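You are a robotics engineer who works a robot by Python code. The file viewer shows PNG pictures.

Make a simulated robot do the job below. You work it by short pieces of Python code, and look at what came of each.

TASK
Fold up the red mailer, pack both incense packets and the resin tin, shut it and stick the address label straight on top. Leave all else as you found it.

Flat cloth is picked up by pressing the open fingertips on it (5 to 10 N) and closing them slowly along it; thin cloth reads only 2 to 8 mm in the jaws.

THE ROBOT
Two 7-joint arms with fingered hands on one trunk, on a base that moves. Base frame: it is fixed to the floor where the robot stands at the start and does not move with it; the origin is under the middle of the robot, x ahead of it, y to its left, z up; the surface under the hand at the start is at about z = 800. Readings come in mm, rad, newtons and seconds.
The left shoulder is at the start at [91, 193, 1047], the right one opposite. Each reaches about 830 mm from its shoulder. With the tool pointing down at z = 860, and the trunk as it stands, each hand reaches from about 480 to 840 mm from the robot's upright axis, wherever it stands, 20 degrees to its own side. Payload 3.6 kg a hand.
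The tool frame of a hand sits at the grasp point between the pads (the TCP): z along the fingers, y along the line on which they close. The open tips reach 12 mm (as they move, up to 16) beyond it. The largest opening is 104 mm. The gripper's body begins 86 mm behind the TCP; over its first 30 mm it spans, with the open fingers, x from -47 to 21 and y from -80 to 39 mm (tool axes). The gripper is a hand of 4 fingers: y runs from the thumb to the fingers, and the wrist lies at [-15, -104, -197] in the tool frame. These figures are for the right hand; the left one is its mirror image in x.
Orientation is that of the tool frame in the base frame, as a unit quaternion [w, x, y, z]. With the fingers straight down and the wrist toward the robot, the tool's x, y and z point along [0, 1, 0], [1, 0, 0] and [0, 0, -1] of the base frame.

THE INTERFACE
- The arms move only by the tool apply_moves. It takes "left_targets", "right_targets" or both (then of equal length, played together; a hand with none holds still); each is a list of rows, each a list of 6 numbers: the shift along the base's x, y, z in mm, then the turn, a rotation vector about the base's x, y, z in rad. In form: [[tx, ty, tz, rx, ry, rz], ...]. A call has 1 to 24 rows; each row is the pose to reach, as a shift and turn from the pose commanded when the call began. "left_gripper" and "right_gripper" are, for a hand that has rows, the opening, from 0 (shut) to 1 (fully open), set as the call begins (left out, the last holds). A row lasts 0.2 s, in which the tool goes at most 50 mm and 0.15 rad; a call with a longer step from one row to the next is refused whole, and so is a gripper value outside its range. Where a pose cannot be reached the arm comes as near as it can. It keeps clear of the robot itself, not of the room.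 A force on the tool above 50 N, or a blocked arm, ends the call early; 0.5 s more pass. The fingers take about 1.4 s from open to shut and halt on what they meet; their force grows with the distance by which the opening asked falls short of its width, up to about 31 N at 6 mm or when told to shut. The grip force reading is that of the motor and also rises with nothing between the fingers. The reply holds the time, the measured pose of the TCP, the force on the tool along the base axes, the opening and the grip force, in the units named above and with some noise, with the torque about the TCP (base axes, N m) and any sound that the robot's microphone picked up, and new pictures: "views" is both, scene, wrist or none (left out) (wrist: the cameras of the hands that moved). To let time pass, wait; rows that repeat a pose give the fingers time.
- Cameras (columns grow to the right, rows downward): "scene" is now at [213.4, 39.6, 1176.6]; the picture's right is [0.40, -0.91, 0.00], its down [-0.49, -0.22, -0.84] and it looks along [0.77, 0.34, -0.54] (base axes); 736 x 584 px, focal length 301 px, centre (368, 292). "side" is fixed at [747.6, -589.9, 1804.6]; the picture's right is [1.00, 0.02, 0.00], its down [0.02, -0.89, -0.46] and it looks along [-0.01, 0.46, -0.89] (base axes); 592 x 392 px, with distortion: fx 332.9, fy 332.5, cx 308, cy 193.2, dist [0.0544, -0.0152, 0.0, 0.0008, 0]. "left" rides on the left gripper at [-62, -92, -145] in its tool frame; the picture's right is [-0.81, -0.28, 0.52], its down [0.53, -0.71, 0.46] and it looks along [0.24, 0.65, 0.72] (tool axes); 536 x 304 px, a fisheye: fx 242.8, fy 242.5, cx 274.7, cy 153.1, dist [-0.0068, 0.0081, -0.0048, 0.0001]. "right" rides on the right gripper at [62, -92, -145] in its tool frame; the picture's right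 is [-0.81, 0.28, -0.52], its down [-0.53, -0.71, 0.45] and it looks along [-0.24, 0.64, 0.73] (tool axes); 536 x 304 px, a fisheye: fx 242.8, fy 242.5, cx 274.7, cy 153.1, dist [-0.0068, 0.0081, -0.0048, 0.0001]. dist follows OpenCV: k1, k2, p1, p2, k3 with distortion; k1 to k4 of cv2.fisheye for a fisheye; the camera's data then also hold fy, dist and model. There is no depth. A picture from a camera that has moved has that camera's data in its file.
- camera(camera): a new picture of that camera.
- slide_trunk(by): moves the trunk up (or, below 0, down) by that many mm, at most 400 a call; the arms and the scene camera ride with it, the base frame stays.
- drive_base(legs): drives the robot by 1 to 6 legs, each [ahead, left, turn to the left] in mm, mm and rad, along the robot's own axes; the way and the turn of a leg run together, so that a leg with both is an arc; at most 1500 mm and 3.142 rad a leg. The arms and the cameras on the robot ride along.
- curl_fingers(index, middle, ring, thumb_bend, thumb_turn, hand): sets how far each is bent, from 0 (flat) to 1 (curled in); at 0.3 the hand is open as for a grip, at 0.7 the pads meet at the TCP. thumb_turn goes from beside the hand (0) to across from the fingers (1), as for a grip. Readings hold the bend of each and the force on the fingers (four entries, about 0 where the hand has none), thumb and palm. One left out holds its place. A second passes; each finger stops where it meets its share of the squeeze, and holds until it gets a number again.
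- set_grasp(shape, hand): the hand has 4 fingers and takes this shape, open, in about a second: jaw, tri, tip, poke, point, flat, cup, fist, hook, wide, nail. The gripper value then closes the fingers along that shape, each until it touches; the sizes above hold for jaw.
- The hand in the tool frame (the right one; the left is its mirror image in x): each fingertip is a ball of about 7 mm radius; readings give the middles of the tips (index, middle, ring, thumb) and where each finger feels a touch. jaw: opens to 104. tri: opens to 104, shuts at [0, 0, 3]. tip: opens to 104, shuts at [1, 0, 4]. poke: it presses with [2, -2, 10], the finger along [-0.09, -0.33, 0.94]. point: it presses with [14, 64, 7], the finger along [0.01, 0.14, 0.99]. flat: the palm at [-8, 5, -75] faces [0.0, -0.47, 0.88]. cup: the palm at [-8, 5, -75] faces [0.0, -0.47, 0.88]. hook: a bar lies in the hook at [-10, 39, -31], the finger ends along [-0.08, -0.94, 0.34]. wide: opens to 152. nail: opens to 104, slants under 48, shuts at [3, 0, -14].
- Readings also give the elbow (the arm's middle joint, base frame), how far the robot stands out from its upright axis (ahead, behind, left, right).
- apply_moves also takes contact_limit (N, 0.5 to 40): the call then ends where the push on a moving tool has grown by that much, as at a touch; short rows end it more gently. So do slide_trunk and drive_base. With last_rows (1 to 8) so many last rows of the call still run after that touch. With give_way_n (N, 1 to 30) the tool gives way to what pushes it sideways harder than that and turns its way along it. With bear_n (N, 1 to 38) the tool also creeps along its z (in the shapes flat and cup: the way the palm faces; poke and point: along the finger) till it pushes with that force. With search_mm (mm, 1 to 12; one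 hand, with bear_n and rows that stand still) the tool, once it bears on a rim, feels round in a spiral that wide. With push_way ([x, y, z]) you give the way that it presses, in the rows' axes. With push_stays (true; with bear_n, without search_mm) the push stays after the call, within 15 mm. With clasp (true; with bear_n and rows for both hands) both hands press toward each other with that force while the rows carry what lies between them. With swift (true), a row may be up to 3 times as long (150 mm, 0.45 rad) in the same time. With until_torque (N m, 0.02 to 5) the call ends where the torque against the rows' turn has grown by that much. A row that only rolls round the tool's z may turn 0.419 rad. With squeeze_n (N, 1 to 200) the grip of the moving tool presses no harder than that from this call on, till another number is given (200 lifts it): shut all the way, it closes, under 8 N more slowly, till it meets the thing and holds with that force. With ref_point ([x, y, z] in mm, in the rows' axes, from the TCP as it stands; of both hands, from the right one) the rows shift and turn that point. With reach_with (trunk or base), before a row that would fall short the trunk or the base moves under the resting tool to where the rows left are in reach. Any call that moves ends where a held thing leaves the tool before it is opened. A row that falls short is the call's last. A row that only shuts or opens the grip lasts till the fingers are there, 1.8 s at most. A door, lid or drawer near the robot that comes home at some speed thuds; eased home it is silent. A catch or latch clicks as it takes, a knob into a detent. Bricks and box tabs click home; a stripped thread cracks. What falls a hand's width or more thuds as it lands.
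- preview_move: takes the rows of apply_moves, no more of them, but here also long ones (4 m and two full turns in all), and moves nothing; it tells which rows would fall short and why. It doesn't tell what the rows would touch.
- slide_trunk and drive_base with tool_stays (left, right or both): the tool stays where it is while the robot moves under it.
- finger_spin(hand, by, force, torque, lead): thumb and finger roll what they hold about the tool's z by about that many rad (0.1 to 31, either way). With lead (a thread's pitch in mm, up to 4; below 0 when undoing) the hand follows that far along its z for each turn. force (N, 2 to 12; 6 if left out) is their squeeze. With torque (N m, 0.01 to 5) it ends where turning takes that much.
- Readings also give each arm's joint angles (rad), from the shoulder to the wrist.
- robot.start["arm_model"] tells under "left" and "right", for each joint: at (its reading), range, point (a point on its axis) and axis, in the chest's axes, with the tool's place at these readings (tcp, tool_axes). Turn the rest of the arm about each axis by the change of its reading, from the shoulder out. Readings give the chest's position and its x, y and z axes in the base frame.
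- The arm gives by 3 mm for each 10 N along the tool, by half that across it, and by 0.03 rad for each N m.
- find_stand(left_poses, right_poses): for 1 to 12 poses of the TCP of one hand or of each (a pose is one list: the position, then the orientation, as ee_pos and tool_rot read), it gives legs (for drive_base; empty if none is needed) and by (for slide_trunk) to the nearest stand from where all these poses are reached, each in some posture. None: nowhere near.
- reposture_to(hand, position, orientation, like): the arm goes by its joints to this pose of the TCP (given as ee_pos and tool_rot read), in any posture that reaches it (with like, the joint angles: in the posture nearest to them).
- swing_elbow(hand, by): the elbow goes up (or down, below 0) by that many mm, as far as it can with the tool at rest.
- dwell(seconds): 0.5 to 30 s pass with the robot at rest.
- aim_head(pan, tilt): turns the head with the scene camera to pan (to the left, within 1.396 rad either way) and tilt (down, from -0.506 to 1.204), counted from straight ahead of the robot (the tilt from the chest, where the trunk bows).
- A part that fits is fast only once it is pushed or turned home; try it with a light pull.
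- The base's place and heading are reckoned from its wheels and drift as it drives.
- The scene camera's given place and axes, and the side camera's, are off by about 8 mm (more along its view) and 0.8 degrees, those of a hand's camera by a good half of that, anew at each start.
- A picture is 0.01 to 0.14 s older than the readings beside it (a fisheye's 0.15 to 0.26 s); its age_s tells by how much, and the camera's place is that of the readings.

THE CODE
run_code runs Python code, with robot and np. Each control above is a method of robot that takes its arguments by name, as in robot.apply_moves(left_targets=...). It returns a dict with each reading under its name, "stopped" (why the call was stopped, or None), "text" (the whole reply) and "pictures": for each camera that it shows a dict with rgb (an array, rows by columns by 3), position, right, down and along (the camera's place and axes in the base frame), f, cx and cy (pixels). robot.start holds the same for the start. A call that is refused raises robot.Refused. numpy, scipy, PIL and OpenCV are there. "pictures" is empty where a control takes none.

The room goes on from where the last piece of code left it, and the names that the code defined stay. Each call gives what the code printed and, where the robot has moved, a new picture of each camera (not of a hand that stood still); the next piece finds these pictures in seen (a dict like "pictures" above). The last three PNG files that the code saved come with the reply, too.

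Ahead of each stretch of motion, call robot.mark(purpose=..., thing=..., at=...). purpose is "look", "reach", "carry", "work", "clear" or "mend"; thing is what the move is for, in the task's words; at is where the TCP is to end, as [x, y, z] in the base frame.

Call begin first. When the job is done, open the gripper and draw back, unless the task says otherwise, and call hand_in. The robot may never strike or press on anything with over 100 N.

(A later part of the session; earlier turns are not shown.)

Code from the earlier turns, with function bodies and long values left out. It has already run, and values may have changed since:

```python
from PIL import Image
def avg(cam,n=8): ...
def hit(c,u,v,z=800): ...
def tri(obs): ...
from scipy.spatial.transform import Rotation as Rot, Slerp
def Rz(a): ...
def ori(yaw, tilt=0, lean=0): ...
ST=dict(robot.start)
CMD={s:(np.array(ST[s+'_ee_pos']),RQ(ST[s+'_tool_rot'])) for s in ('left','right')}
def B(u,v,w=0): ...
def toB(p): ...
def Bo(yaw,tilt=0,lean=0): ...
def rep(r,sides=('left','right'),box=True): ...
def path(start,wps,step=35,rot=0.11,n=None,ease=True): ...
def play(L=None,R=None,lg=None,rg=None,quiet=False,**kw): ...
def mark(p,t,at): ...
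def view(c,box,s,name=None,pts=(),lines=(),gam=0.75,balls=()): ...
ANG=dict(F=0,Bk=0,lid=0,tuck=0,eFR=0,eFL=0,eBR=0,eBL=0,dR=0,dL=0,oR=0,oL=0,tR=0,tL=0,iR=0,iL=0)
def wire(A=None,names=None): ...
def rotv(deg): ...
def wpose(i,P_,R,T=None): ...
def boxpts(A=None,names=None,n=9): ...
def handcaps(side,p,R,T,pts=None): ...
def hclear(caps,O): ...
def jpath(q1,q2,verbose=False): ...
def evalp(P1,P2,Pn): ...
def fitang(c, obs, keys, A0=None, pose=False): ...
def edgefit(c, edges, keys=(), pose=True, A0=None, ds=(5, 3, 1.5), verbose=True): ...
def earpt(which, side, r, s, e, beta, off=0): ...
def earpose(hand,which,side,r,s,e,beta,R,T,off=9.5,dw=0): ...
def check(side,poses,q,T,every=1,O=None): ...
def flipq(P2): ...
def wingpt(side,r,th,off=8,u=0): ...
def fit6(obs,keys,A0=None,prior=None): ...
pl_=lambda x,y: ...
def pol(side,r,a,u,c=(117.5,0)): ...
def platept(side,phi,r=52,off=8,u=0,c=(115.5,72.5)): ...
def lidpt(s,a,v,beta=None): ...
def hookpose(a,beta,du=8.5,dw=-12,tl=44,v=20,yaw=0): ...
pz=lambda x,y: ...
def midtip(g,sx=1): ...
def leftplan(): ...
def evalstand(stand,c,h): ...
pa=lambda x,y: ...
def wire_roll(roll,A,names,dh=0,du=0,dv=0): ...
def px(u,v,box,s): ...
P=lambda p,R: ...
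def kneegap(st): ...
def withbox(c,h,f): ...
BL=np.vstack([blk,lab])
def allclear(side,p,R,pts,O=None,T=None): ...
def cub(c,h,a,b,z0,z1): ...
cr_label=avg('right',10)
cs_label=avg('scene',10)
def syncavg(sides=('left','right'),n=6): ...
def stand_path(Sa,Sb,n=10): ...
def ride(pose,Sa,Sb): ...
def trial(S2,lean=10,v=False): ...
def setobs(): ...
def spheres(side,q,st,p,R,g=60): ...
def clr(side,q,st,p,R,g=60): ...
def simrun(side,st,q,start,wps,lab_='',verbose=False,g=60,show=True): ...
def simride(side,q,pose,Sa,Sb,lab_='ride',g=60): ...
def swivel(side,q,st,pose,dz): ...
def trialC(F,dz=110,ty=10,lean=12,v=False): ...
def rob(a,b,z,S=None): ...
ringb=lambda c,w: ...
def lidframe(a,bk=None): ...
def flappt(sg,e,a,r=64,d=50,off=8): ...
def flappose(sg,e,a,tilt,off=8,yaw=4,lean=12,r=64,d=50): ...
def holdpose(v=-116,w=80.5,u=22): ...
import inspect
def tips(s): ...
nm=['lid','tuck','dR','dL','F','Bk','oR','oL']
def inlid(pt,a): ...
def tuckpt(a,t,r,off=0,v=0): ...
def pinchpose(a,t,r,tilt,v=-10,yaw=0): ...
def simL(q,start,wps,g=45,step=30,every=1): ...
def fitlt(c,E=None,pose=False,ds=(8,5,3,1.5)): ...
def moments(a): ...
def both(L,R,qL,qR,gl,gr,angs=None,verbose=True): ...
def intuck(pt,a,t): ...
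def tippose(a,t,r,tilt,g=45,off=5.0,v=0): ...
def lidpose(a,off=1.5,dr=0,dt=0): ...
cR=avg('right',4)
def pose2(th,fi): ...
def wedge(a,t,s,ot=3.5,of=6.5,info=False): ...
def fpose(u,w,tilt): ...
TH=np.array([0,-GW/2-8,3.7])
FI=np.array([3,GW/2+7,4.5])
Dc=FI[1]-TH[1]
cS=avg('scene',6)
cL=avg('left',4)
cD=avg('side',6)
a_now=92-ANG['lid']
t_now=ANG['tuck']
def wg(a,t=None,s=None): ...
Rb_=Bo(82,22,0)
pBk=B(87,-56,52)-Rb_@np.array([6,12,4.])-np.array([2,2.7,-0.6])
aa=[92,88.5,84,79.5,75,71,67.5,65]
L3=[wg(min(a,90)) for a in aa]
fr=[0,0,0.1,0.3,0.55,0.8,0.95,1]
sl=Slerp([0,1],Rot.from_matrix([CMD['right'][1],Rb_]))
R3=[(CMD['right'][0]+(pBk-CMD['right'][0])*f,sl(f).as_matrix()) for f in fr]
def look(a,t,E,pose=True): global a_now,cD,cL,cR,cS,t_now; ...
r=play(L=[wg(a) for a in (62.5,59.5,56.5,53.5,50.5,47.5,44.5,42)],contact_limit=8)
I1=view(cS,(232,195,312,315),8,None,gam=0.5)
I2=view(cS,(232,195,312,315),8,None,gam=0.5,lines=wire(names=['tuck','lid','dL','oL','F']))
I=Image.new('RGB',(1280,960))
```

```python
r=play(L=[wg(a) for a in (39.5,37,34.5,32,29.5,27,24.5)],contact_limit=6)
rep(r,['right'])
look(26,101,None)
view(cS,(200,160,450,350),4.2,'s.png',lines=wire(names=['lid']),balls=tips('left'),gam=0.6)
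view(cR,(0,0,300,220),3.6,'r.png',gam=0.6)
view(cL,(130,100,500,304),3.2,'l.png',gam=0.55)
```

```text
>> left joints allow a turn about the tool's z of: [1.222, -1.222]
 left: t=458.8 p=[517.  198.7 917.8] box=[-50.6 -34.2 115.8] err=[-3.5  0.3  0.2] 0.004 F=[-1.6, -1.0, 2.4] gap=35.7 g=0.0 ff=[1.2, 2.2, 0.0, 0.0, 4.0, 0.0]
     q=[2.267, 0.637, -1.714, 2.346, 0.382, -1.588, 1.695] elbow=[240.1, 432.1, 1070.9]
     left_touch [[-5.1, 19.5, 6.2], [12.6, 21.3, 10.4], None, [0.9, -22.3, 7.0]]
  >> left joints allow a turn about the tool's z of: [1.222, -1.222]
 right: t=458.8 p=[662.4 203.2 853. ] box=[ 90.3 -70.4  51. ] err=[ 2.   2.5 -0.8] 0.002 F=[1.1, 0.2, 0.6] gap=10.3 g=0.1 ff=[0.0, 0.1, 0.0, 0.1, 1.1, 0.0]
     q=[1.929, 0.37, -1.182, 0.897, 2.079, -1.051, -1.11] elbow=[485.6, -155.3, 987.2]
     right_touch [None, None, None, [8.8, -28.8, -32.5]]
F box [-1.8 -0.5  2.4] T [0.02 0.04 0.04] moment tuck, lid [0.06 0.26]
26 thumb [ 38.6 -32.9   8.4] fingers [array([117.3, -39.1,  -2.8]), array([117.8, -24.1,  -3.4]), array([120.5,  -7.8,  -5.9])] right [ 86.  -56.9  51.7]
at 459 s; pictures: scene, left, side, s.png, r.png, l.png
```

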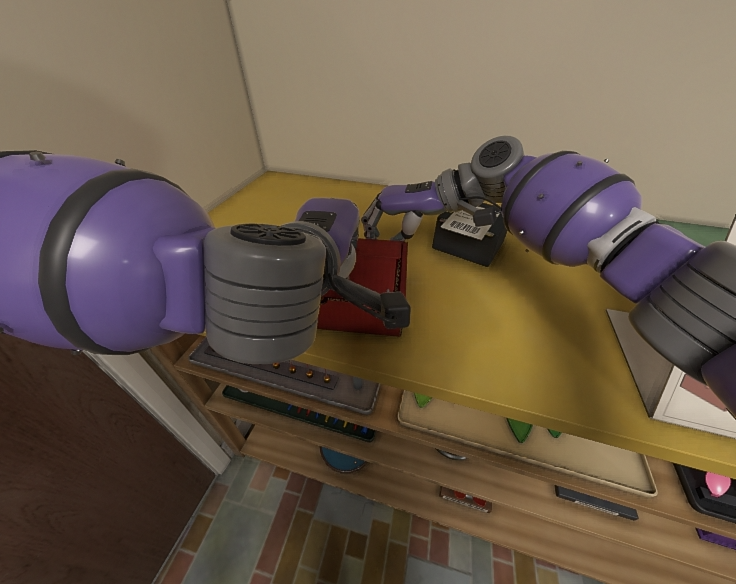

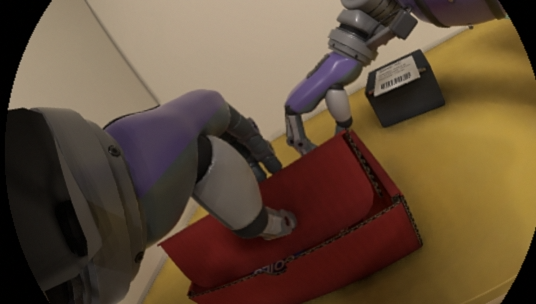

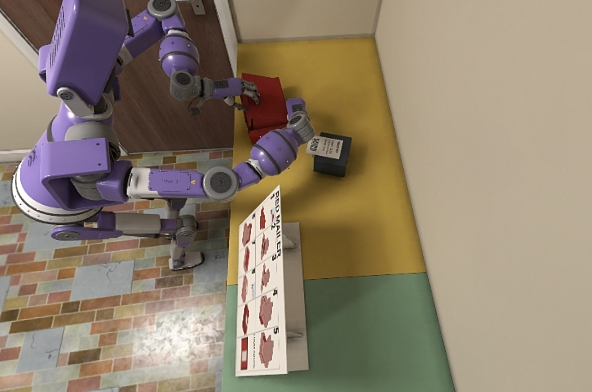

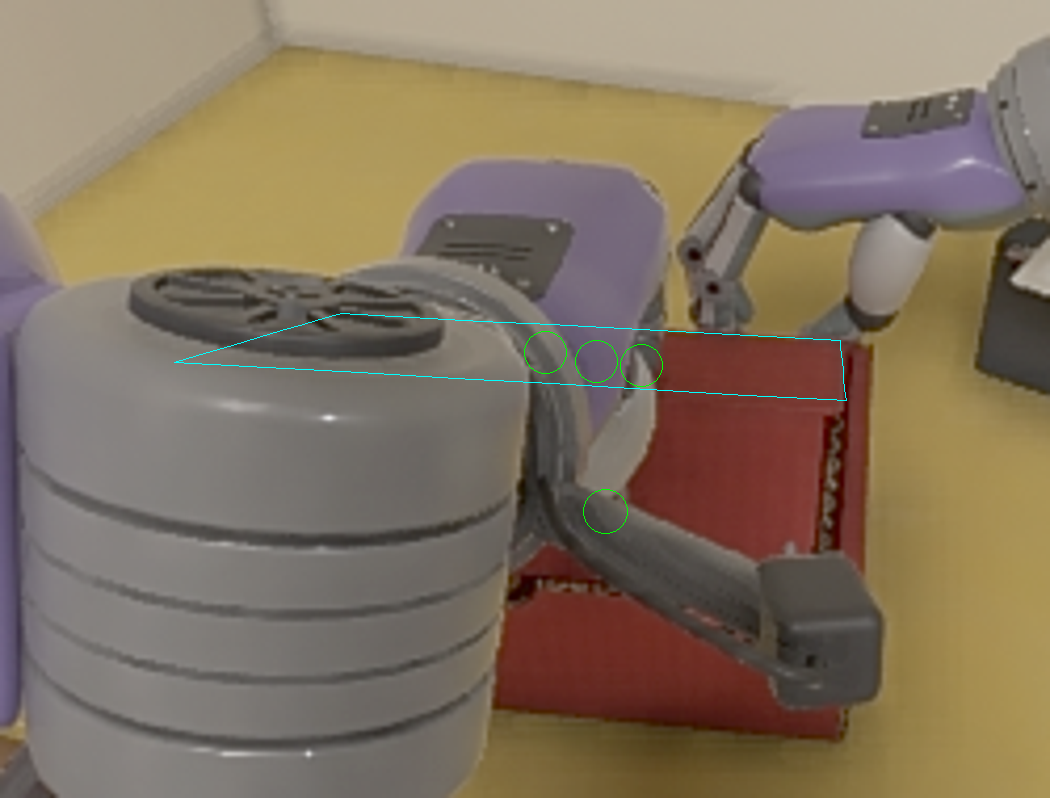

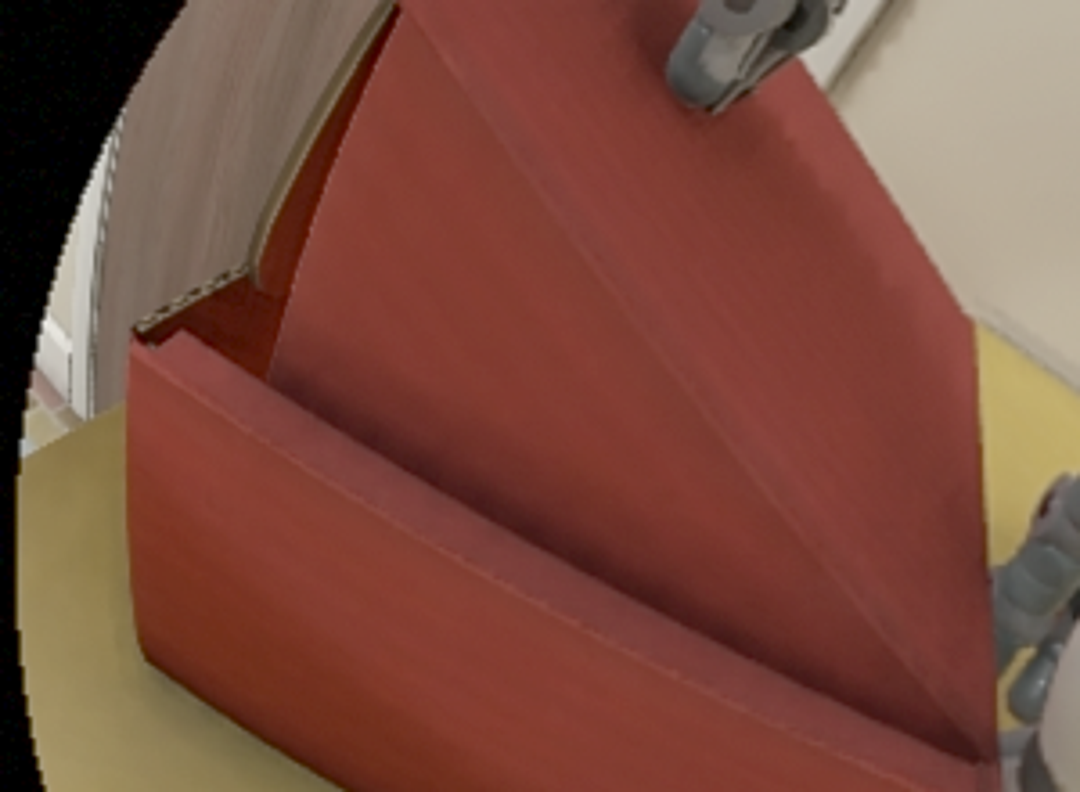

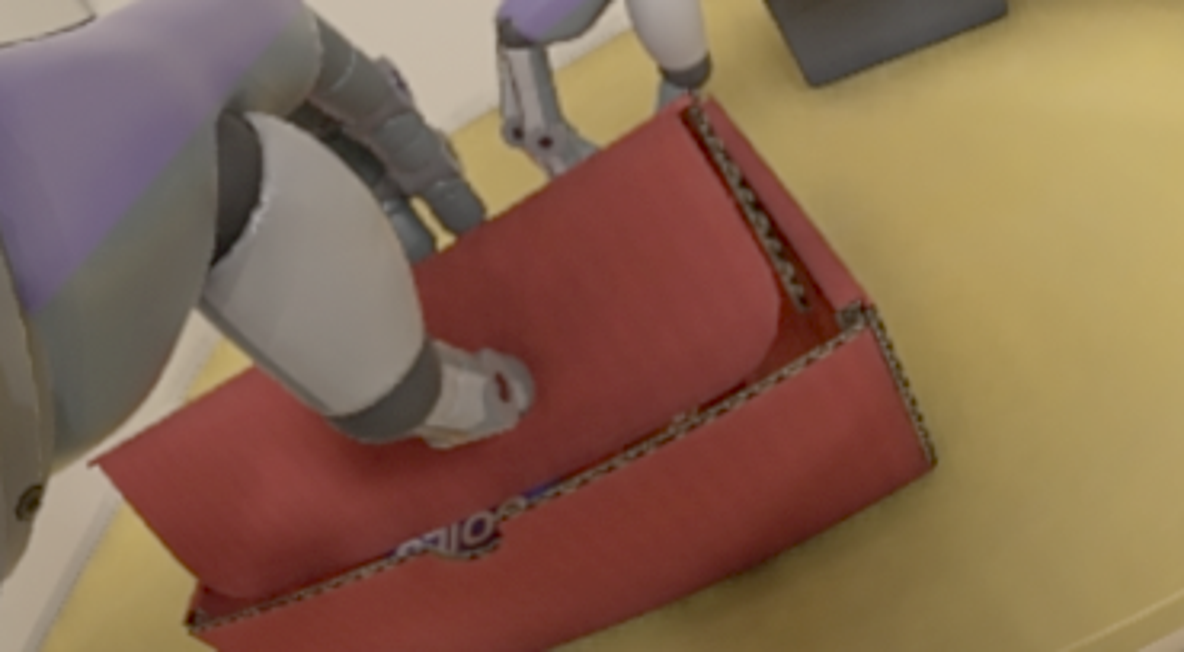

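```python
def closing(a,wt):
    H,l,n=lidframe(a); fi=H+116*l-7.5*n; dw=fi[2]-wt
    return pose2(np.array([fi[0]-np.sqrt(Dc**2-dw**2),0,wt]),fi)[0]
L4=[wg(22),wg(20),wg(18.5),closing(16.5,86),closing(14.5,86),closing(12.5,87),closing(10.5,87),closing(8.5,87),closing(6.5,87),closing(4.5,87),closing(2.5,86),closing(1,85),closing(-0.5,84),closing(-2,83),closing(-3.2,82)]
for p,R in L4: print(toB(p+R@TH).round(0),toB(p+R@FI).round(0),end=' | ')
mark('work','shut the lid',L4[-1][0])
r=play(L=L4,contact_limit=8)
rep(r,['right'])
look(0,88,None)
view(cS,(200,160,450,350),4.2,'s.png',lines=wire(names=['lid']),balls=tips('left'),gam=0.6)
view(cR,(0,0,400,290),2.8,'r.png',gam=0.6)
view(cL,(100,60,500,304),3,'l.png',gam=0.55)
```

```text
[-69. -35.  93.] [-26. -32. 120.] | [-70. -35.  88.] [-27. -32. 116.] | [-70. -35.  84.] [-29. -32. 113.] | [-74. -35.  84.] [-30. -32. 109.] | [-78. -35.  84.] [-31. -32. 106.] | [-81. -35.  85.] [-33. -32. 102.] | [-83. -35.  85.] [-34. -32.  98.] | [-85. -35.  85.] [-35. -32.  94.] | [-86. -35.  85.] [-35. -32.  90.] | [-87. -35.  85.] [-36. -32.  86.] | [-87. -35.  84.] [-37. -32.  82.] | [-88. -35.  83.] [-37. -32.  79.] | [-88. -35.  82.] [-37. -32.  76.] | [-87. -35.  81.] [-37. -32.  73.] | [-87. -35.  80.] [-37. -32.  70.] |   >> left joints allow a turn about the tool's z of: [2.618, -2.443]
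  >> stopped in row 15 (left hand): the force on the tool changed by as much as was asked; the commanded pose now lies on the row's line, as far along as the tool got
  STOPPED stopped in row 15 (left hand): the force on the tool changed by as much as was asked; the commanded pose now lies on the row's line, as far along as the tool got
 left: t=462.7 p=[506.7 195.1 886.2] box=[-61.5 -34.8  84.2] err=[0. 0. 0.] 0.000 F=[0.6, -0.1, 0.7] gap=35.0 g=0.1 ff=[0.8, 0.0, 0.1, 0.0, 0.1, 0.1]
     q=[2.292, 0.567, -1.55, 1.927, 1.218, -1.485, 1.307] elbow=[256.7, 416.1, 1082.4]
     left_touch [[-9.8, 26.5, 11.8], None, None, None]
  >> left joints allow a turn about the tool's z of: [2.618, -2.443]
  >> stopped in row 15 (left hand): the force on the tool changed by as much as was asked; the commanded pose now lies on the row's line, as far along as the tool got
  STOPPED stopped in row 15 (left hand): the force on the tool changed by as much as was asked; the commanded pose now lies on the row's line, as far along as the tool got
 right: t=462.7 p=[662.5 203.3 852.6] box=[ 90.4 -70.4  50.6] err=[ 2.1  2.6 -1.2] 0.002 F=[0.3, 0.0, -0.2] gap=11.3 g=0.0 ff=[0.0, 0.0, 0.1, 0.0, 0.2, 0.0]
     q=[1.925, 0.37, -1.182, 0.897, 2.079, -1.049, -1.112] elbow=[485.6, -155.3, 987.2]
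F box [ 0.5 -0.3  0.7] T [ 0.   -0.04 -0.02] moment tuck, lid [-0.04  0.07]
0 thumb [-13.3 -34.8  19.9] fingers [array([114.9, -41.1,  -5.5]), array([114.5, -24.5,  -5.6]), array([113.5,  -8.2,  -9.1])] right [ 86.1 -56.9  51.3]
at 463 s; pictures: scene, left, side, s.png, r.png, l.png
```

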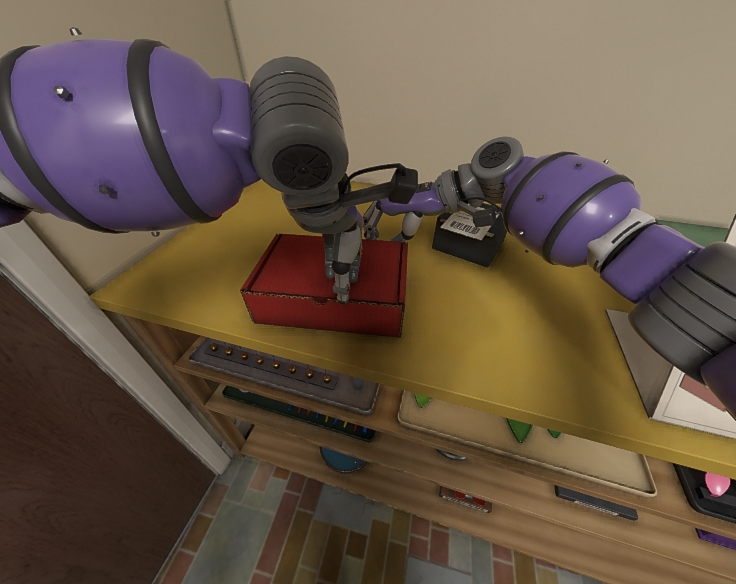

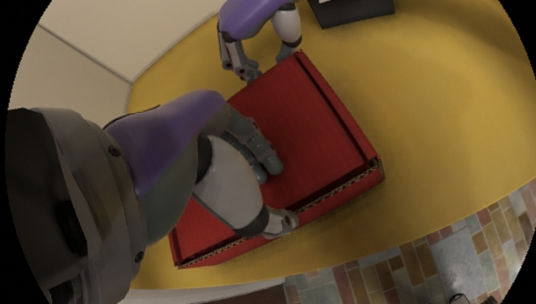

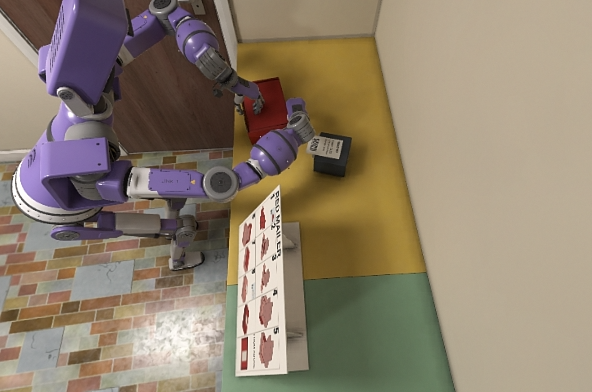

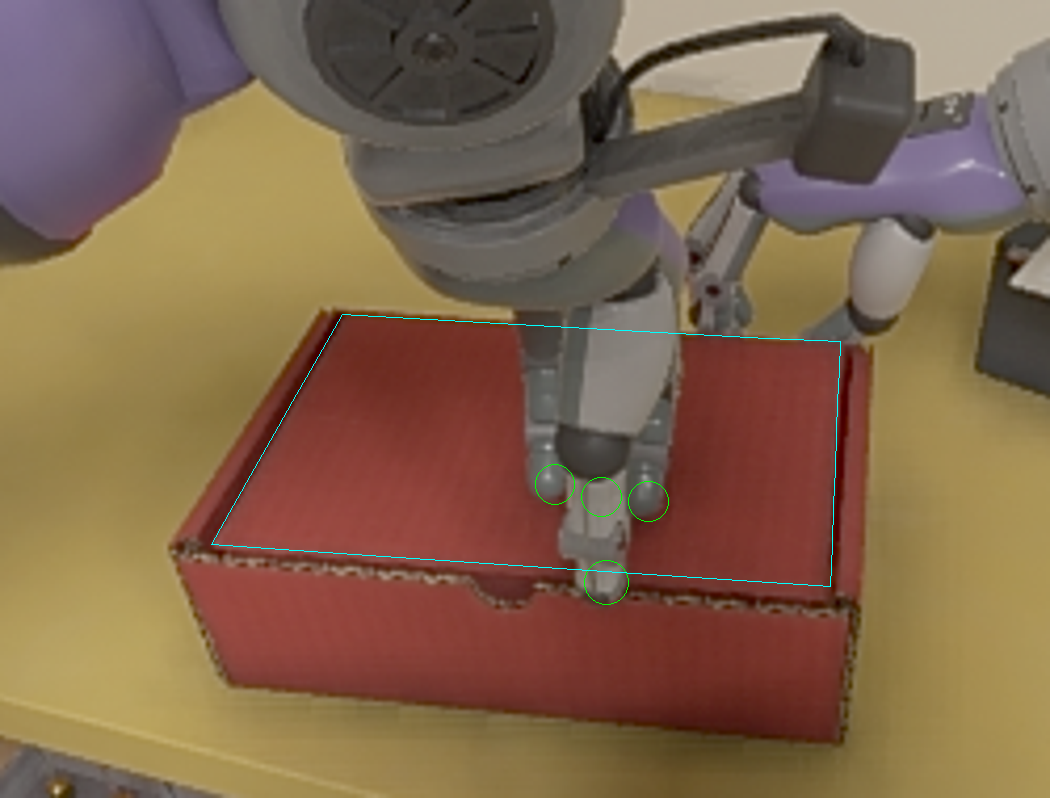

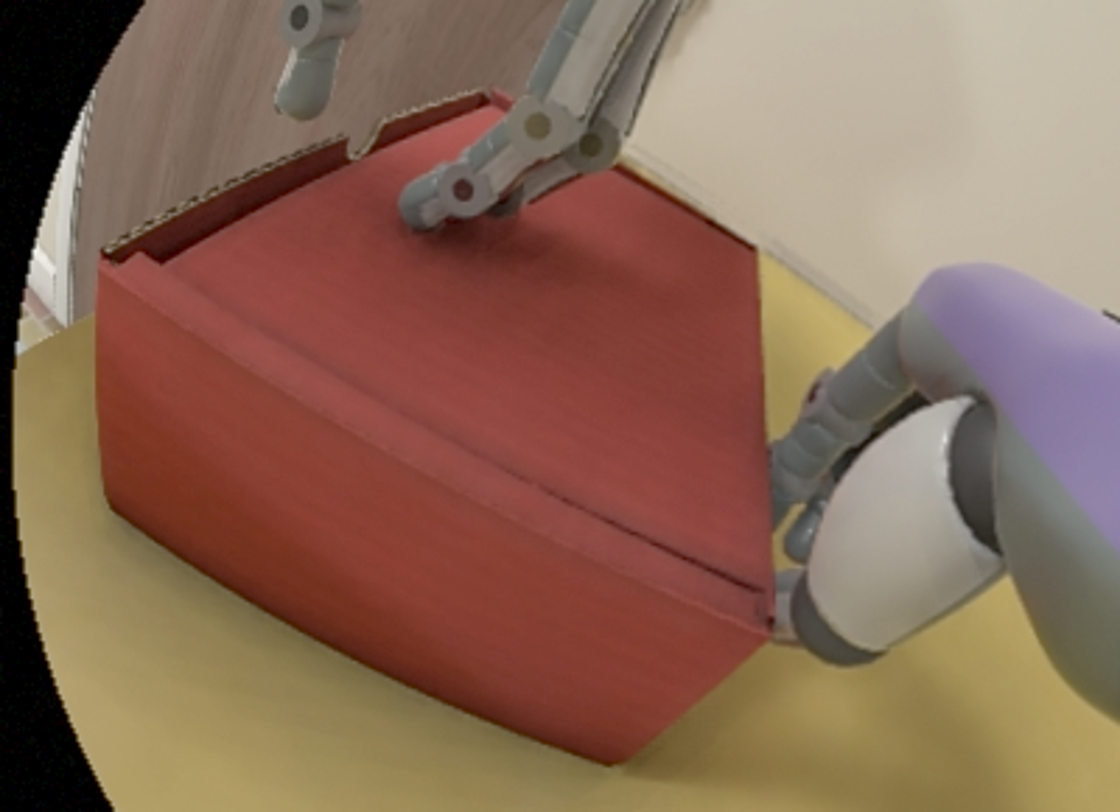

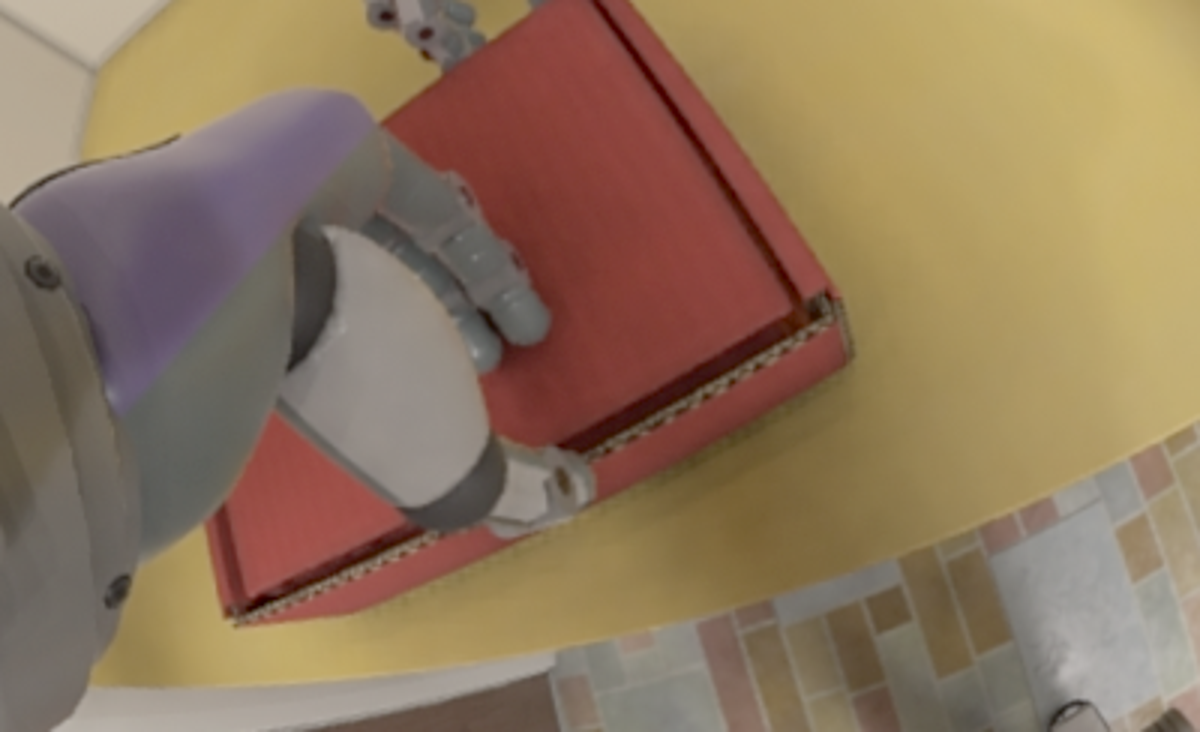

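```python
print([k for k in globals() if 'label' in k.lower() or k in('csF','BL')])
cS=avg('scene',10); cL=avg('left',6); cD=avg('side',10)
view(cS,(420,185,520,275),10,'s.png',gam=0.6)
view(cr_label,(0,0,536,304),2.2,'r.png',gam=0.65)
view(cD,(295,115,365,185),13,'sd.png',gam=0.7)
```

```text
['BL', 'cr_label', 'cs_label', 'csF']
at 463 s; pictures: s.png, r.png, sd.png
```

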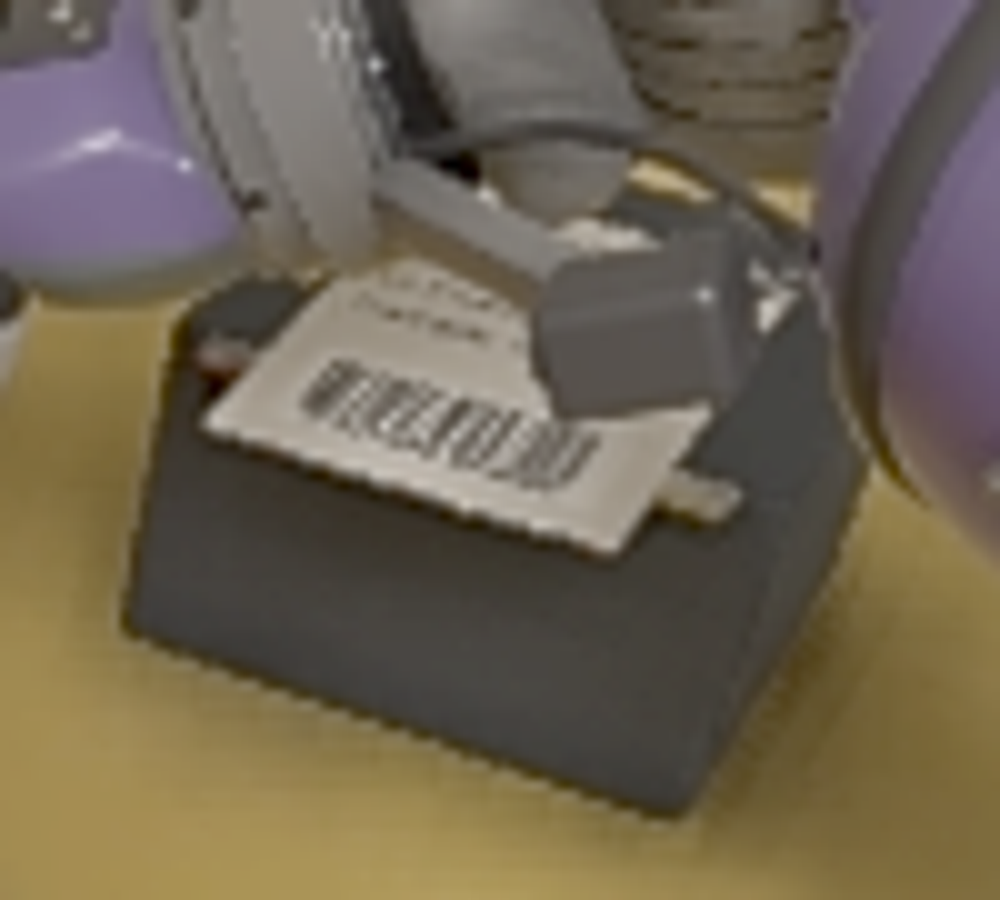

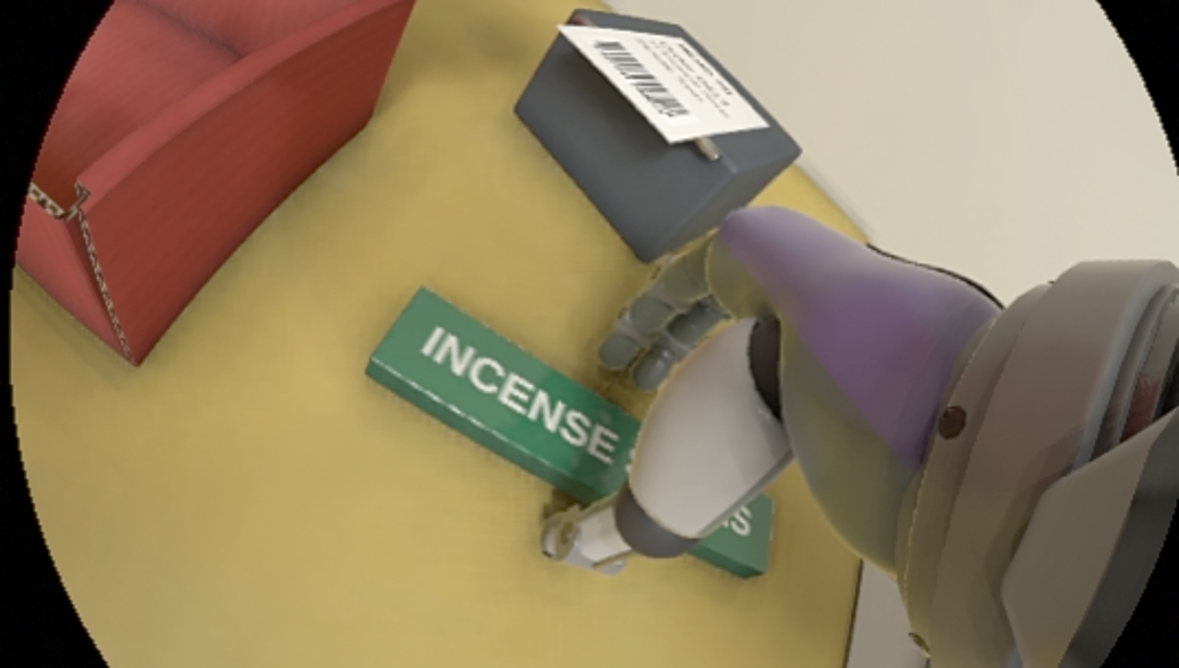

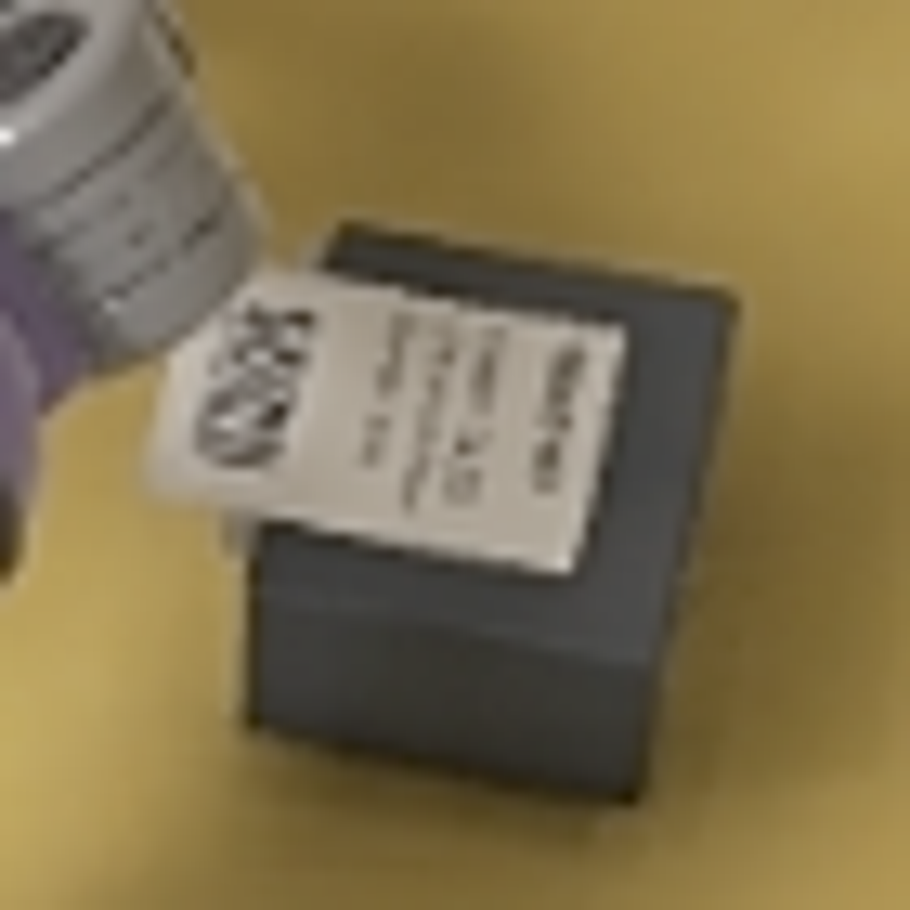

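```python
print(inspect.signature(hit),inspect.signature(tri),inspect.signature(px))
bxs=(420,185,520,275)
FLp=px(205,428,bxs,10); FRp=px(617,556,bxs,10)
for z in (870,873,876): 
    a_,b_=hit(cS,*FLp,z),hit(cS,*FRp,z); print(z,a_.round(1),b_.round(1),np.linalg.norm(a_-b_).round(1))
print('block bottom',hit(cS,*px(120,630,bxs,10),800).round(1),hit(cS,*px(680,822,bxs,10),800).round(1))
view(cs_label,(0,0,736,584),1.4,'s.png')
view(cL,(280,0,420,60),8,'l.png')
print(cs_label['position'],cr_label['position'],cS['position'])
```

```text
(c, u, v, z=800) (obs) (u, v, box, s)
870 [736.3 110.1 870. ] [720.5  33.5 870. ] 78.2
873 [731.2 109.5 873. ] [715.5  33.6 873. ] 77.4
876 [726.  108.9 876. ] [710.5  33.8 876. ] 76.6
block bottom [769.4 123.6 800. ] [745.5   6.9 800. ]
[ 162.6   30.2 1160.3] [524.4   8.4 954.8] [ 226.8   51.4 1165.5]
at 463 s; pictures: s.png, l.png
```

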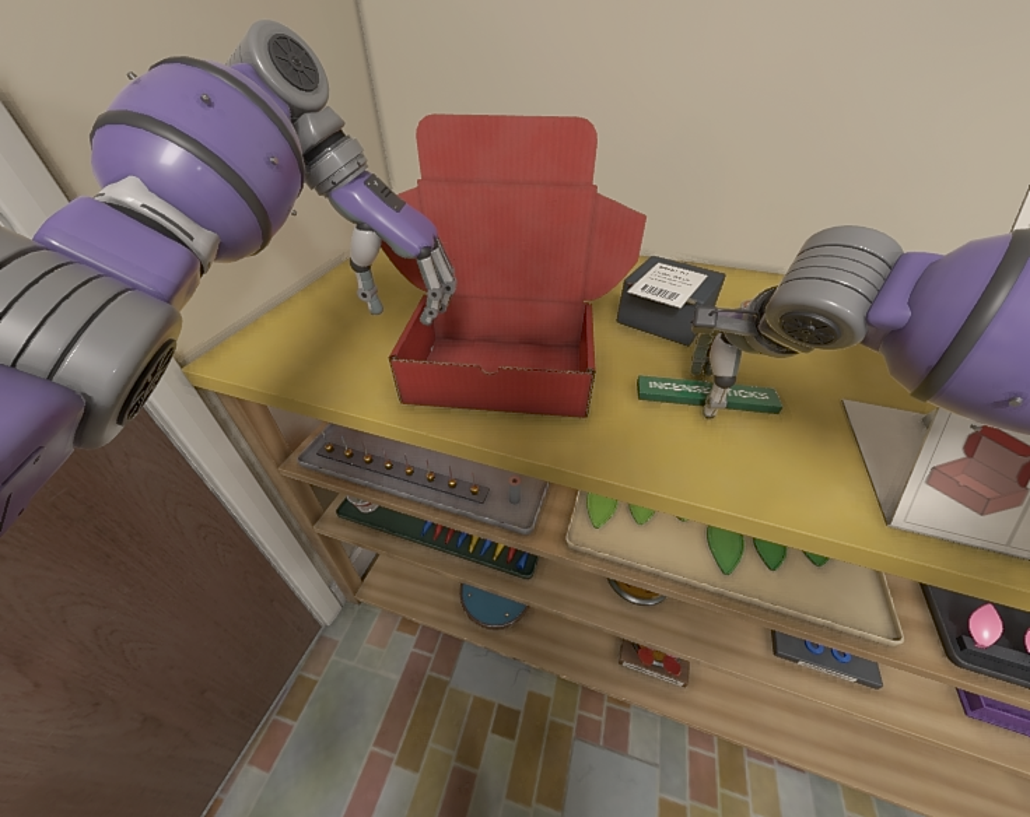

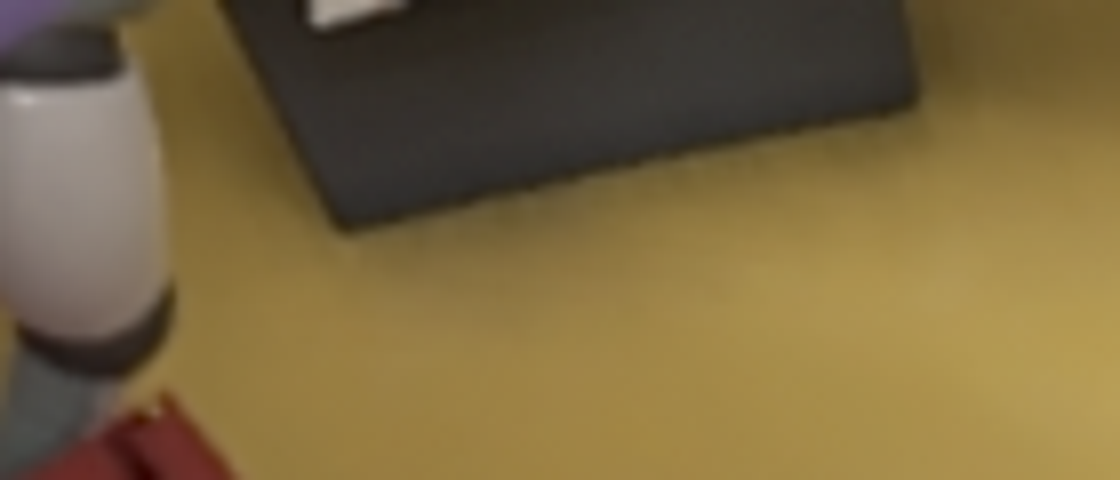

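```python
ANG.update(lid=92.5,tuck=88,F=88); setobs()
LB=dict(o=np.array([723.4,71.5,873.]),h=-11.7)
def LBp(x,y,z=0): return LB['o']+Rz(LB['h'])@np.array([x,y,z],float)
print(BL.min(0),BL.max(0))
qL=np.array(ST['left_joint angles']); qR=np.array(ST['right_joint angles'])
for psi,tau in ((0,50),(4,54),(8,57),(12,60),(16,60),(8,52)):
    Rg=ori(psi,tau,0); pg=LBp(15,-3)-Rg@[0,0,3.5]; pre=pg+Rz(psi)@np.array([-32,0,10.])
    wR=[(B(98,-92,85),Bo(80,20,0)),(B(90,-135,125),Bo(55,26,0)),(np.array([690,85,925.]),ori(psi+22,42,0)),(pre,Rg)]
    q=simrun('right',ST,qR,CMD['right'],wR,f'{psi},{tau}',g=30)
    q=simrun('right',ST,q,(pre,Rg),[(pg,Rg)],'   in',g=30)
```

```text
[717.64 -18.61 872.  ] [880.53 124.51 873.  ]
0,50 True 18 {'card': 15, 'blk': 20, 'hd': 510, 'armbox': 34, 'handbox': 4, 'tab': 51, 'wall': 430, 'lim': 44} q [ 1.7  0.6 -1.3  1.9 -0.4 -1.6  1.5] el [ 455. -237.  920.]
   in True 2 {'card': 41, 'blk': 9, 'hd': 517, 'armbox': 26, 'handbox': 0, 'tab': 46, 'wall': 501, 'lim': 50} q [ 1.7  0.6 -1.3  1.8 -0.4 -1.5  1.5] el [ 457. -233.  922.]
4,54 True 18 {'card': 15, 'blk': 20, 'hd': 512, 'armbox': 38, 'handbox': -2, 'tab': 37, 'wall': 430, 'lim': 48} q [ 1.6  0.7 -1.3  1.9 -0.5 -1.5  1.5] el [ 445. -254.  909.]
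   in True 2 {'card': 35, 'blk': 9, 'hd': 530, 'armbox': 32, 'handbox': -9, 'tab': 31, 'wall': 514, 'lim': 60} q [ 1.6  0.6 -1.3  1.8 -0.5 -1.4  1.5] el [ 448. -247.  910.]
8,57 True 17 {'card': 15, 'blk': 21, 'hd': 512, 'armbox': 47, 'handbox': -4, 'tab': 25, 'wall': 430, 'lim': 47} q [ 1.5  0.7 -1.2  1.9 -0.6 -1.3  1.5] el [ 433. -270.  898.]
   in True 2 {'card': 29, 'blk': 10, 'hd': 543, 'armbox': 43, 'handbox': -4, 'tab': 19, 'wall': 527, 'lim': 65} q [ 1.5  0.7 -1.2  1.8 -0.6 -1.2  1.6] el [ 438. -259.  899.]
12,60 True 17 {'card': 14, 'blk': 21, 'hd': 512, 'armbox': 58, 'handbox': 4, 'tab': 12, 'wall': 430, 'lim': 48} q [ 1.4  0.7 -1.1  1.9 -0.7 -1.2  1.5] el [ 419. -284.  885.]
   in True 2 {'card': 26, 'blk': 10, 'hd': 557, 'armbox': 57, 'handbox': 7, 'tab': 6, 'wall': 539, 'lim': 64} q [ 1.4  0.7 -1.1  1.8 -0.7 -1.1  1.6] el [ 425. -270.  885.]
16,60 True 16 {'card': 13, 'blk': 21, 'hd': 512, 'armbox': 72, 'handbox': 4, 'tab': 9, 'wall': 431, 'lim': 49} q [ 1.3  0.7 -1.   2.  -0.7 -1.1  1.5] el [ 408. -296.  878.]
   in True 2 {'card': 26, 'blk': 10, 'hd': 570, 'armbox': 71, 'handbox': 21, 'tab': 3, 'wall': 552, 'lim': 63} q [ 1.4  0.7 -1.   1.8 -0.7 -1.   1.6] el [ 415. -279.  877.]
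8,52 True 17 {'card': 15, 'blk': 20, 'hd': 512, 'armbox': 54, 'handbox': 4, 'tab': 41, 'wall': 430, 'lim': 48} q [ 1.5  0.7 -1.2  2.  -0.4 -1.4  1.5] el [ 439. -270.  908.]
   in True 2 {'card': 31, 'blk': 9, 'hd': 540, 'armbox': 49, 'handbox': 3, 'tab': 35, 'wall': 526, 'lim': 63} q [ 1.6  0.7 -1.2  1.8 -0.4 -1.3  1.5] el [ 443. -260.  909.]
at 463 s; pictures: none, as the robot has not moved
```

```python
def gori(psi,tau,rho=0): return Rz(psi)@Rot.from_euler('x',rho,degrees=True).as_matrix()@ori(0,tau,0)
for psi,tau,rho in ((0,50,6),(4,50,6),(6,52,5),(8,52,4),(-4,46,4),(-11,42,4)):
    Rg=gori(psi,tau,rho); pg=LBp(16,-3)-Rg@[0,0,3.5]; pre=pg+Rz(psi)@np.array([-30,0,12.])
    wR=[(B(97,-78,92),Bo(80,20,0)),(B(75,-95,130),Bo(60,22,0)),(B(55,-135,130),Bo(25,32,0)),(B(68,-185,102),gori(psi+6,tau-5,rho)),(pre,Rg)]
    q=simrun('right',ST,qR,CMD['right'],wR,f'{psi},{tau},{rho}',g=30)
    q=simrun('right',ST,q,(pre,Rg),[(pg,Rg)],'   in',g=30)
    print('     cam',toB(pg+Rg@[62,-94,-148]).round(0),'pre',toB(pre).round(0))
```

```text
0,50,6 True 19 {'card': 35, 'blk': 18, 'hd': 492, 'armbox': 39, 'handbox': 4, 'tab': 62, 'wall': 423, 'lim': 42} q [ 1.8  0.6 -1.4  1.9 -0.3 -1.6  1.7] el [ 465. -243.  947.]
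   in True 2 {'card': 41, 'blk': 7, 'hd': 519, 'armbox': 29, 'handbox': 7, 'tab': 54, 'wall': 504, 'lim': 48} q [ 1.8  0.6 -1.4  1.8 -0.3 -1.5  1.7] el [ 466. -238.  946.]
     cam [ -28. -118.  103.] pre [  93. -215.   85.]
4,50,6 True 18 {'card': 35, 'blk': 18, 'hd': 503, 'armbox': 50, 'handbox': 4, 'tab': 62, 'wall': 423, 'lim': 42} q [ 1.7  0.7 -1.4  1.9 -0.3 -1.5  1.7] el [ 460. -260.  947.]
   in True 2 {'card': 34, 'blk': 7, 'hd': 530, 'armbox': 43, 'handbox': 9, 'tab': 54, 'wall': 517, 'lim': 57} q [ 1.8  0.7 -1.4  1.8 -0.3 -1.4  1.7] el [ 462. -253.  946.]
     cam [ -35. -129.  103.] pre [  93. -217.   85.]
6,52,5 True 18 {'card': 35, 'blk': 19, 'hd': 504, 'armbox': 52, 'handbox': 4, 'tab': 56, 'wall': 423, 'lim': 41} q [ 1.7  0.7 -1.4  1.9 -0.4 -1.4  1.7] el [ 457. -267.  943.]
   in True 2 {'card': 32, 'blk': 8, 'hd': 535, 'armbox': 45, 'handbox': 5, 'tab': 48, 'wall': 522, 'lim': 61} q [ 1.7  0.7 -1.4  1.8 -0.4 -1.3  1.7] el [ 459. -258.  942.]
     cam [ -39. -134.   96.] pre [  93. -218.   85.]
8,52,4 True 18 {'card': 35, 'blk': 20, 'hd': 504, 'armbox': 57, 'handbox': 4, 'tab': 56, 'wall': 423, 'lim': 41} q [ 1.7  0.7 -1.4  2.  -0.4 -1.4  1.7] el [ 454. -274.  944.]
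   in True 2 {'card': 30, 'blk': 8, 'hd': 541, 'armbox': 52, 'handbox': 8, 'tab': 48, 'wall': 528, 'lim': 63} q [ 1.7  0.7 -1.4  1.8 -0.4 -1.3  1.7] el [ 457. -264.  942.]
     cam [ -42. -139.   94.] pre [  92. -220.   85.]
-4,46,4 True 19 {'card': 35, 'blk': 19, 'hd': 481, 'armbox': 37, 'handbox': 4, 'tab': 77, 'wall': 423, 'lim': 33} q [ 1.8  0.6 -1.5  1.9 -0.2 -1.7  1.7] el [ 473. -226.  960.]
   in True 2 {'card': 45, 'blk': 7, 'hd': 508, 'armbox': 29, 'handbox': 17, 'tab': 69, 'wall': 491, 'lim': 40} q [ 1.8  0.6 -1.5  1.7 -0.2 -1.6  1.7] el [ 473. -224.  958.]
     cam [ -18. -108.  113.] pre [  94. -213.   85.]
-11,42,4 True 20 {'card': 35, 'blk': 18, 'hd': 467, 'armbox': 36, 'handbox': 4, 'tab': 91, 'wall': 423, 'lim': 21} q [ 1.9  0.5 -1.5  1.8 -0.1 -1.8  1.7] el [ 479. -198.  969.]
   in True 2 {'card': 54, 'blk': 7, 'hd': 494, 'armbox': 30, 'handbox': 31, 'tab': 82, 'wall': 472, 'lim': 28} q [ 1.9  0.5 -1.5  1.7 -0.1 -1.7  1.7] el [ 479. -199.  968.]
     cam [ -1. -94. 125.] pre [  96. -209.   86.]
at 463 s; pictures: none, as the robot has not moved
```

```python
psi,tau,rho=4,51,6
Rg=gori(psi,tau,rho); pg=LBp(16,-3)-Rg@[0,0,3.5]; pre=pg+Rz(psi)@np.array([-32,0,12.])
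wR=[(B(99,-78,92),Bo(80,20,0)),(B(77,-95,130),Bo(60,22,0)),(B(55,-135,130),Bo(25,32,0)),(B(68,-185,104),gori(psi+6,tau-5,rho)),(pre,Rg)]
wL=[(CMD['left'][0]+[0,2,25],CMD['left'][1]),(B(-35,25,140),Bo(-15,0,0)),(B(10,85,150),Bo(-40,8,0))]
pr=path(CMD['right'],wR,step=30,rot=0.125); n=len(pr); pl=path(CMD['left'],wL,n=n-8); pl=pl+[pl[-1]]*(n-len(pl))
_=both(pl,pr,qL,qR,20,30)
```

```text
0 True True arm 83 L [-61. -34. 104.] [133, 145, 21, 217, 50] R [ 95. -75.  71.] [52, 47, 90, 3, 121, 78]
1 True True arm 88 L [-60. -30. 115.] [129, 156, 32, 227, 51] R [ 99. -77.  87.] [54, 54, 106, 10, 132, 77]
2 True True arm 89 L [-55. -18. 125.] [117, 163, 42, 235, 55] R [ 98. -79. 101.] [47, 66, 117, 16, 136, 82]
3 True True arm 86 L [-46.   1. 133.] [102, 168, 51, 241, 56] R [ 92. -83. 114.] [38, 83, 130, 24, 141, 89]
4 True True arm 87 L [-36.  22. 139.] [87, 170, 58, 243, 56] R [ 84. -89. 125.] [34, 92, 140, 34, 149, 90]
5 True True arm 94 L [-28.  38. 143.] [76, 171, 61, 244, 58] R [ 77. -95. 130.] [38, 96, 145, 38, 158, 86]
6 True True arm 105 L [-19.  52. 146.] [69, 171, 63, 245, 63] R [  72. -102.  130.] [47, 92, 142, 37, 167, 82]
7 True True arm 118 L [-10.  63. 148.] [65, 170, 65, 245, 68] R [  67. -110.  130.] [53, 87, 139, 37, 173, 78]
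8 True True arm 132 L [ -2.  72. 149.] [64, 170, 65, 244, 71] R [  62. -118.  130.] [59, 84, 135, 38, 165, 67]
9 True True arm 147 L [  4.  79. 150.] [63, 170, 66, 243, 73] R [  58. -127.  130.] [65, 82, 129, 39, 153, 57]
10 True True arm 162 L [ 10.  85. 150.] [64, 171, 66, 242, 75] R [  55. -136.  130.] [67, 81, 123, 42, 141, 50]
11 True True arm 173 L [ 10.  85. 150.] [64, 171, 66, 242, 75] R [  54. -145.  128.] [66, 80, 112, 44, 129, 44]
12 True True arm 184 L [ 10.  85. 150.] [64, 171, 66, 242, 75] R [  55. -153.  124.] [64, 74, 100, 44, 117, 42]
13 True True arm 194 L [ 10.  85. 150.] [64, 171, 66, 242, 75] R [  58. -162.  119.] [61, 67, 88, 46, 106, 41]
14 True True arm 189 L [ 10.  85. 150.] [64, 171, 66, 242, 75] R [  62. -170.  113.] [59, 59, 76, 49, 96, 43]
15 True True arm 183 L [ 10.  85. 150.] [64, 171, 66, 242, 75] R [  66. -179.  107.] [57, 51, 66, 46, 87, 45]
16 True True arm 179 L [ 10.  85. 150.] [64, 171, 66, 242, 75] R [  70. -189.  102.] [55, 43, 57, 46, 81, 47]
17 True True arm 178 L [ 10.  85. 150.] [64, 171, 66, 242, 75] R [  80. -203.   94.] [49, 30, 51, 30, 71, 51]
18 True True arm 180 L [ 10.  85. 150.] [64, 171, 66, 242, 75] R [  91. -217.   85.] [44, 18, 48, 16, 58, 51]
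at 463 s; pictures: none, as the robot has not moved
```

```python
mark('reach','address label',pg)
r=play(L=pl,R=pr,rg=32/152,lg=20/152)
cS=avg('scene',8); cR=avg('right',6); cD=avg('side',6); cL=avg('left',4)
lab=lambda L=118,W=78:[[LBp(0,W/2),LBp(L,W/2),LBp(L,-W/2),LBp(0,-W/2),LBp(0,W/2)]]
view(cS,(220,170,520,350),3.8,'s.png',lines=wire(names=['lid','F'])+lab(),gam=0.65)
view(cR,(120,0,420,260),3.8,'r.png',gam=0.65,lines=lab(),balls=tips('right'))
view(cL,(0,0,536,304),2,'l.png',gam=0.65)
```

```text
>> left joints allow a turn about the tool's z of: [1.745, -3.491]
  >> right joints allow a turn about the tool's z of: [2.793, -1.745]
 left: t=467.5 p=[542.1 328.4 951.5] box=[  9.7  83.4 149.5] err=[ 0.2 -1.7 -0.5] 0.011 F=[-0.4, 0.6, 0.3] gap=19.0 g=0.0 ff=[0.1, 0.0, 0.1, 0.0, 0.1, 0.0]
     q=[2.22, 0.948, -1.365, 1.698, 1.628, -1.005, -0.01] elbow=[157.8, 481.2, 1064.0]
 right: t=467.5 p=[704.8  62.3 884.2] box=[  91.7 -217.6   82.2] err=[ 1.  -0.4 -3. ] 0.004 F=[0.1, 0.5, -0.8] gap=31.0 g=0.1 ff=[0.0, 0.1, 0.1, 0.0, 0.1, 0.0]
     q=[1.691, 0.684, -1.374, 1.929, -0.361, -1.48, 1.655] elbow=[457.5, -258.2, 934.2]
at 468 s; pictures: scene, right, left, side, s.png, r.png, l.png
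```

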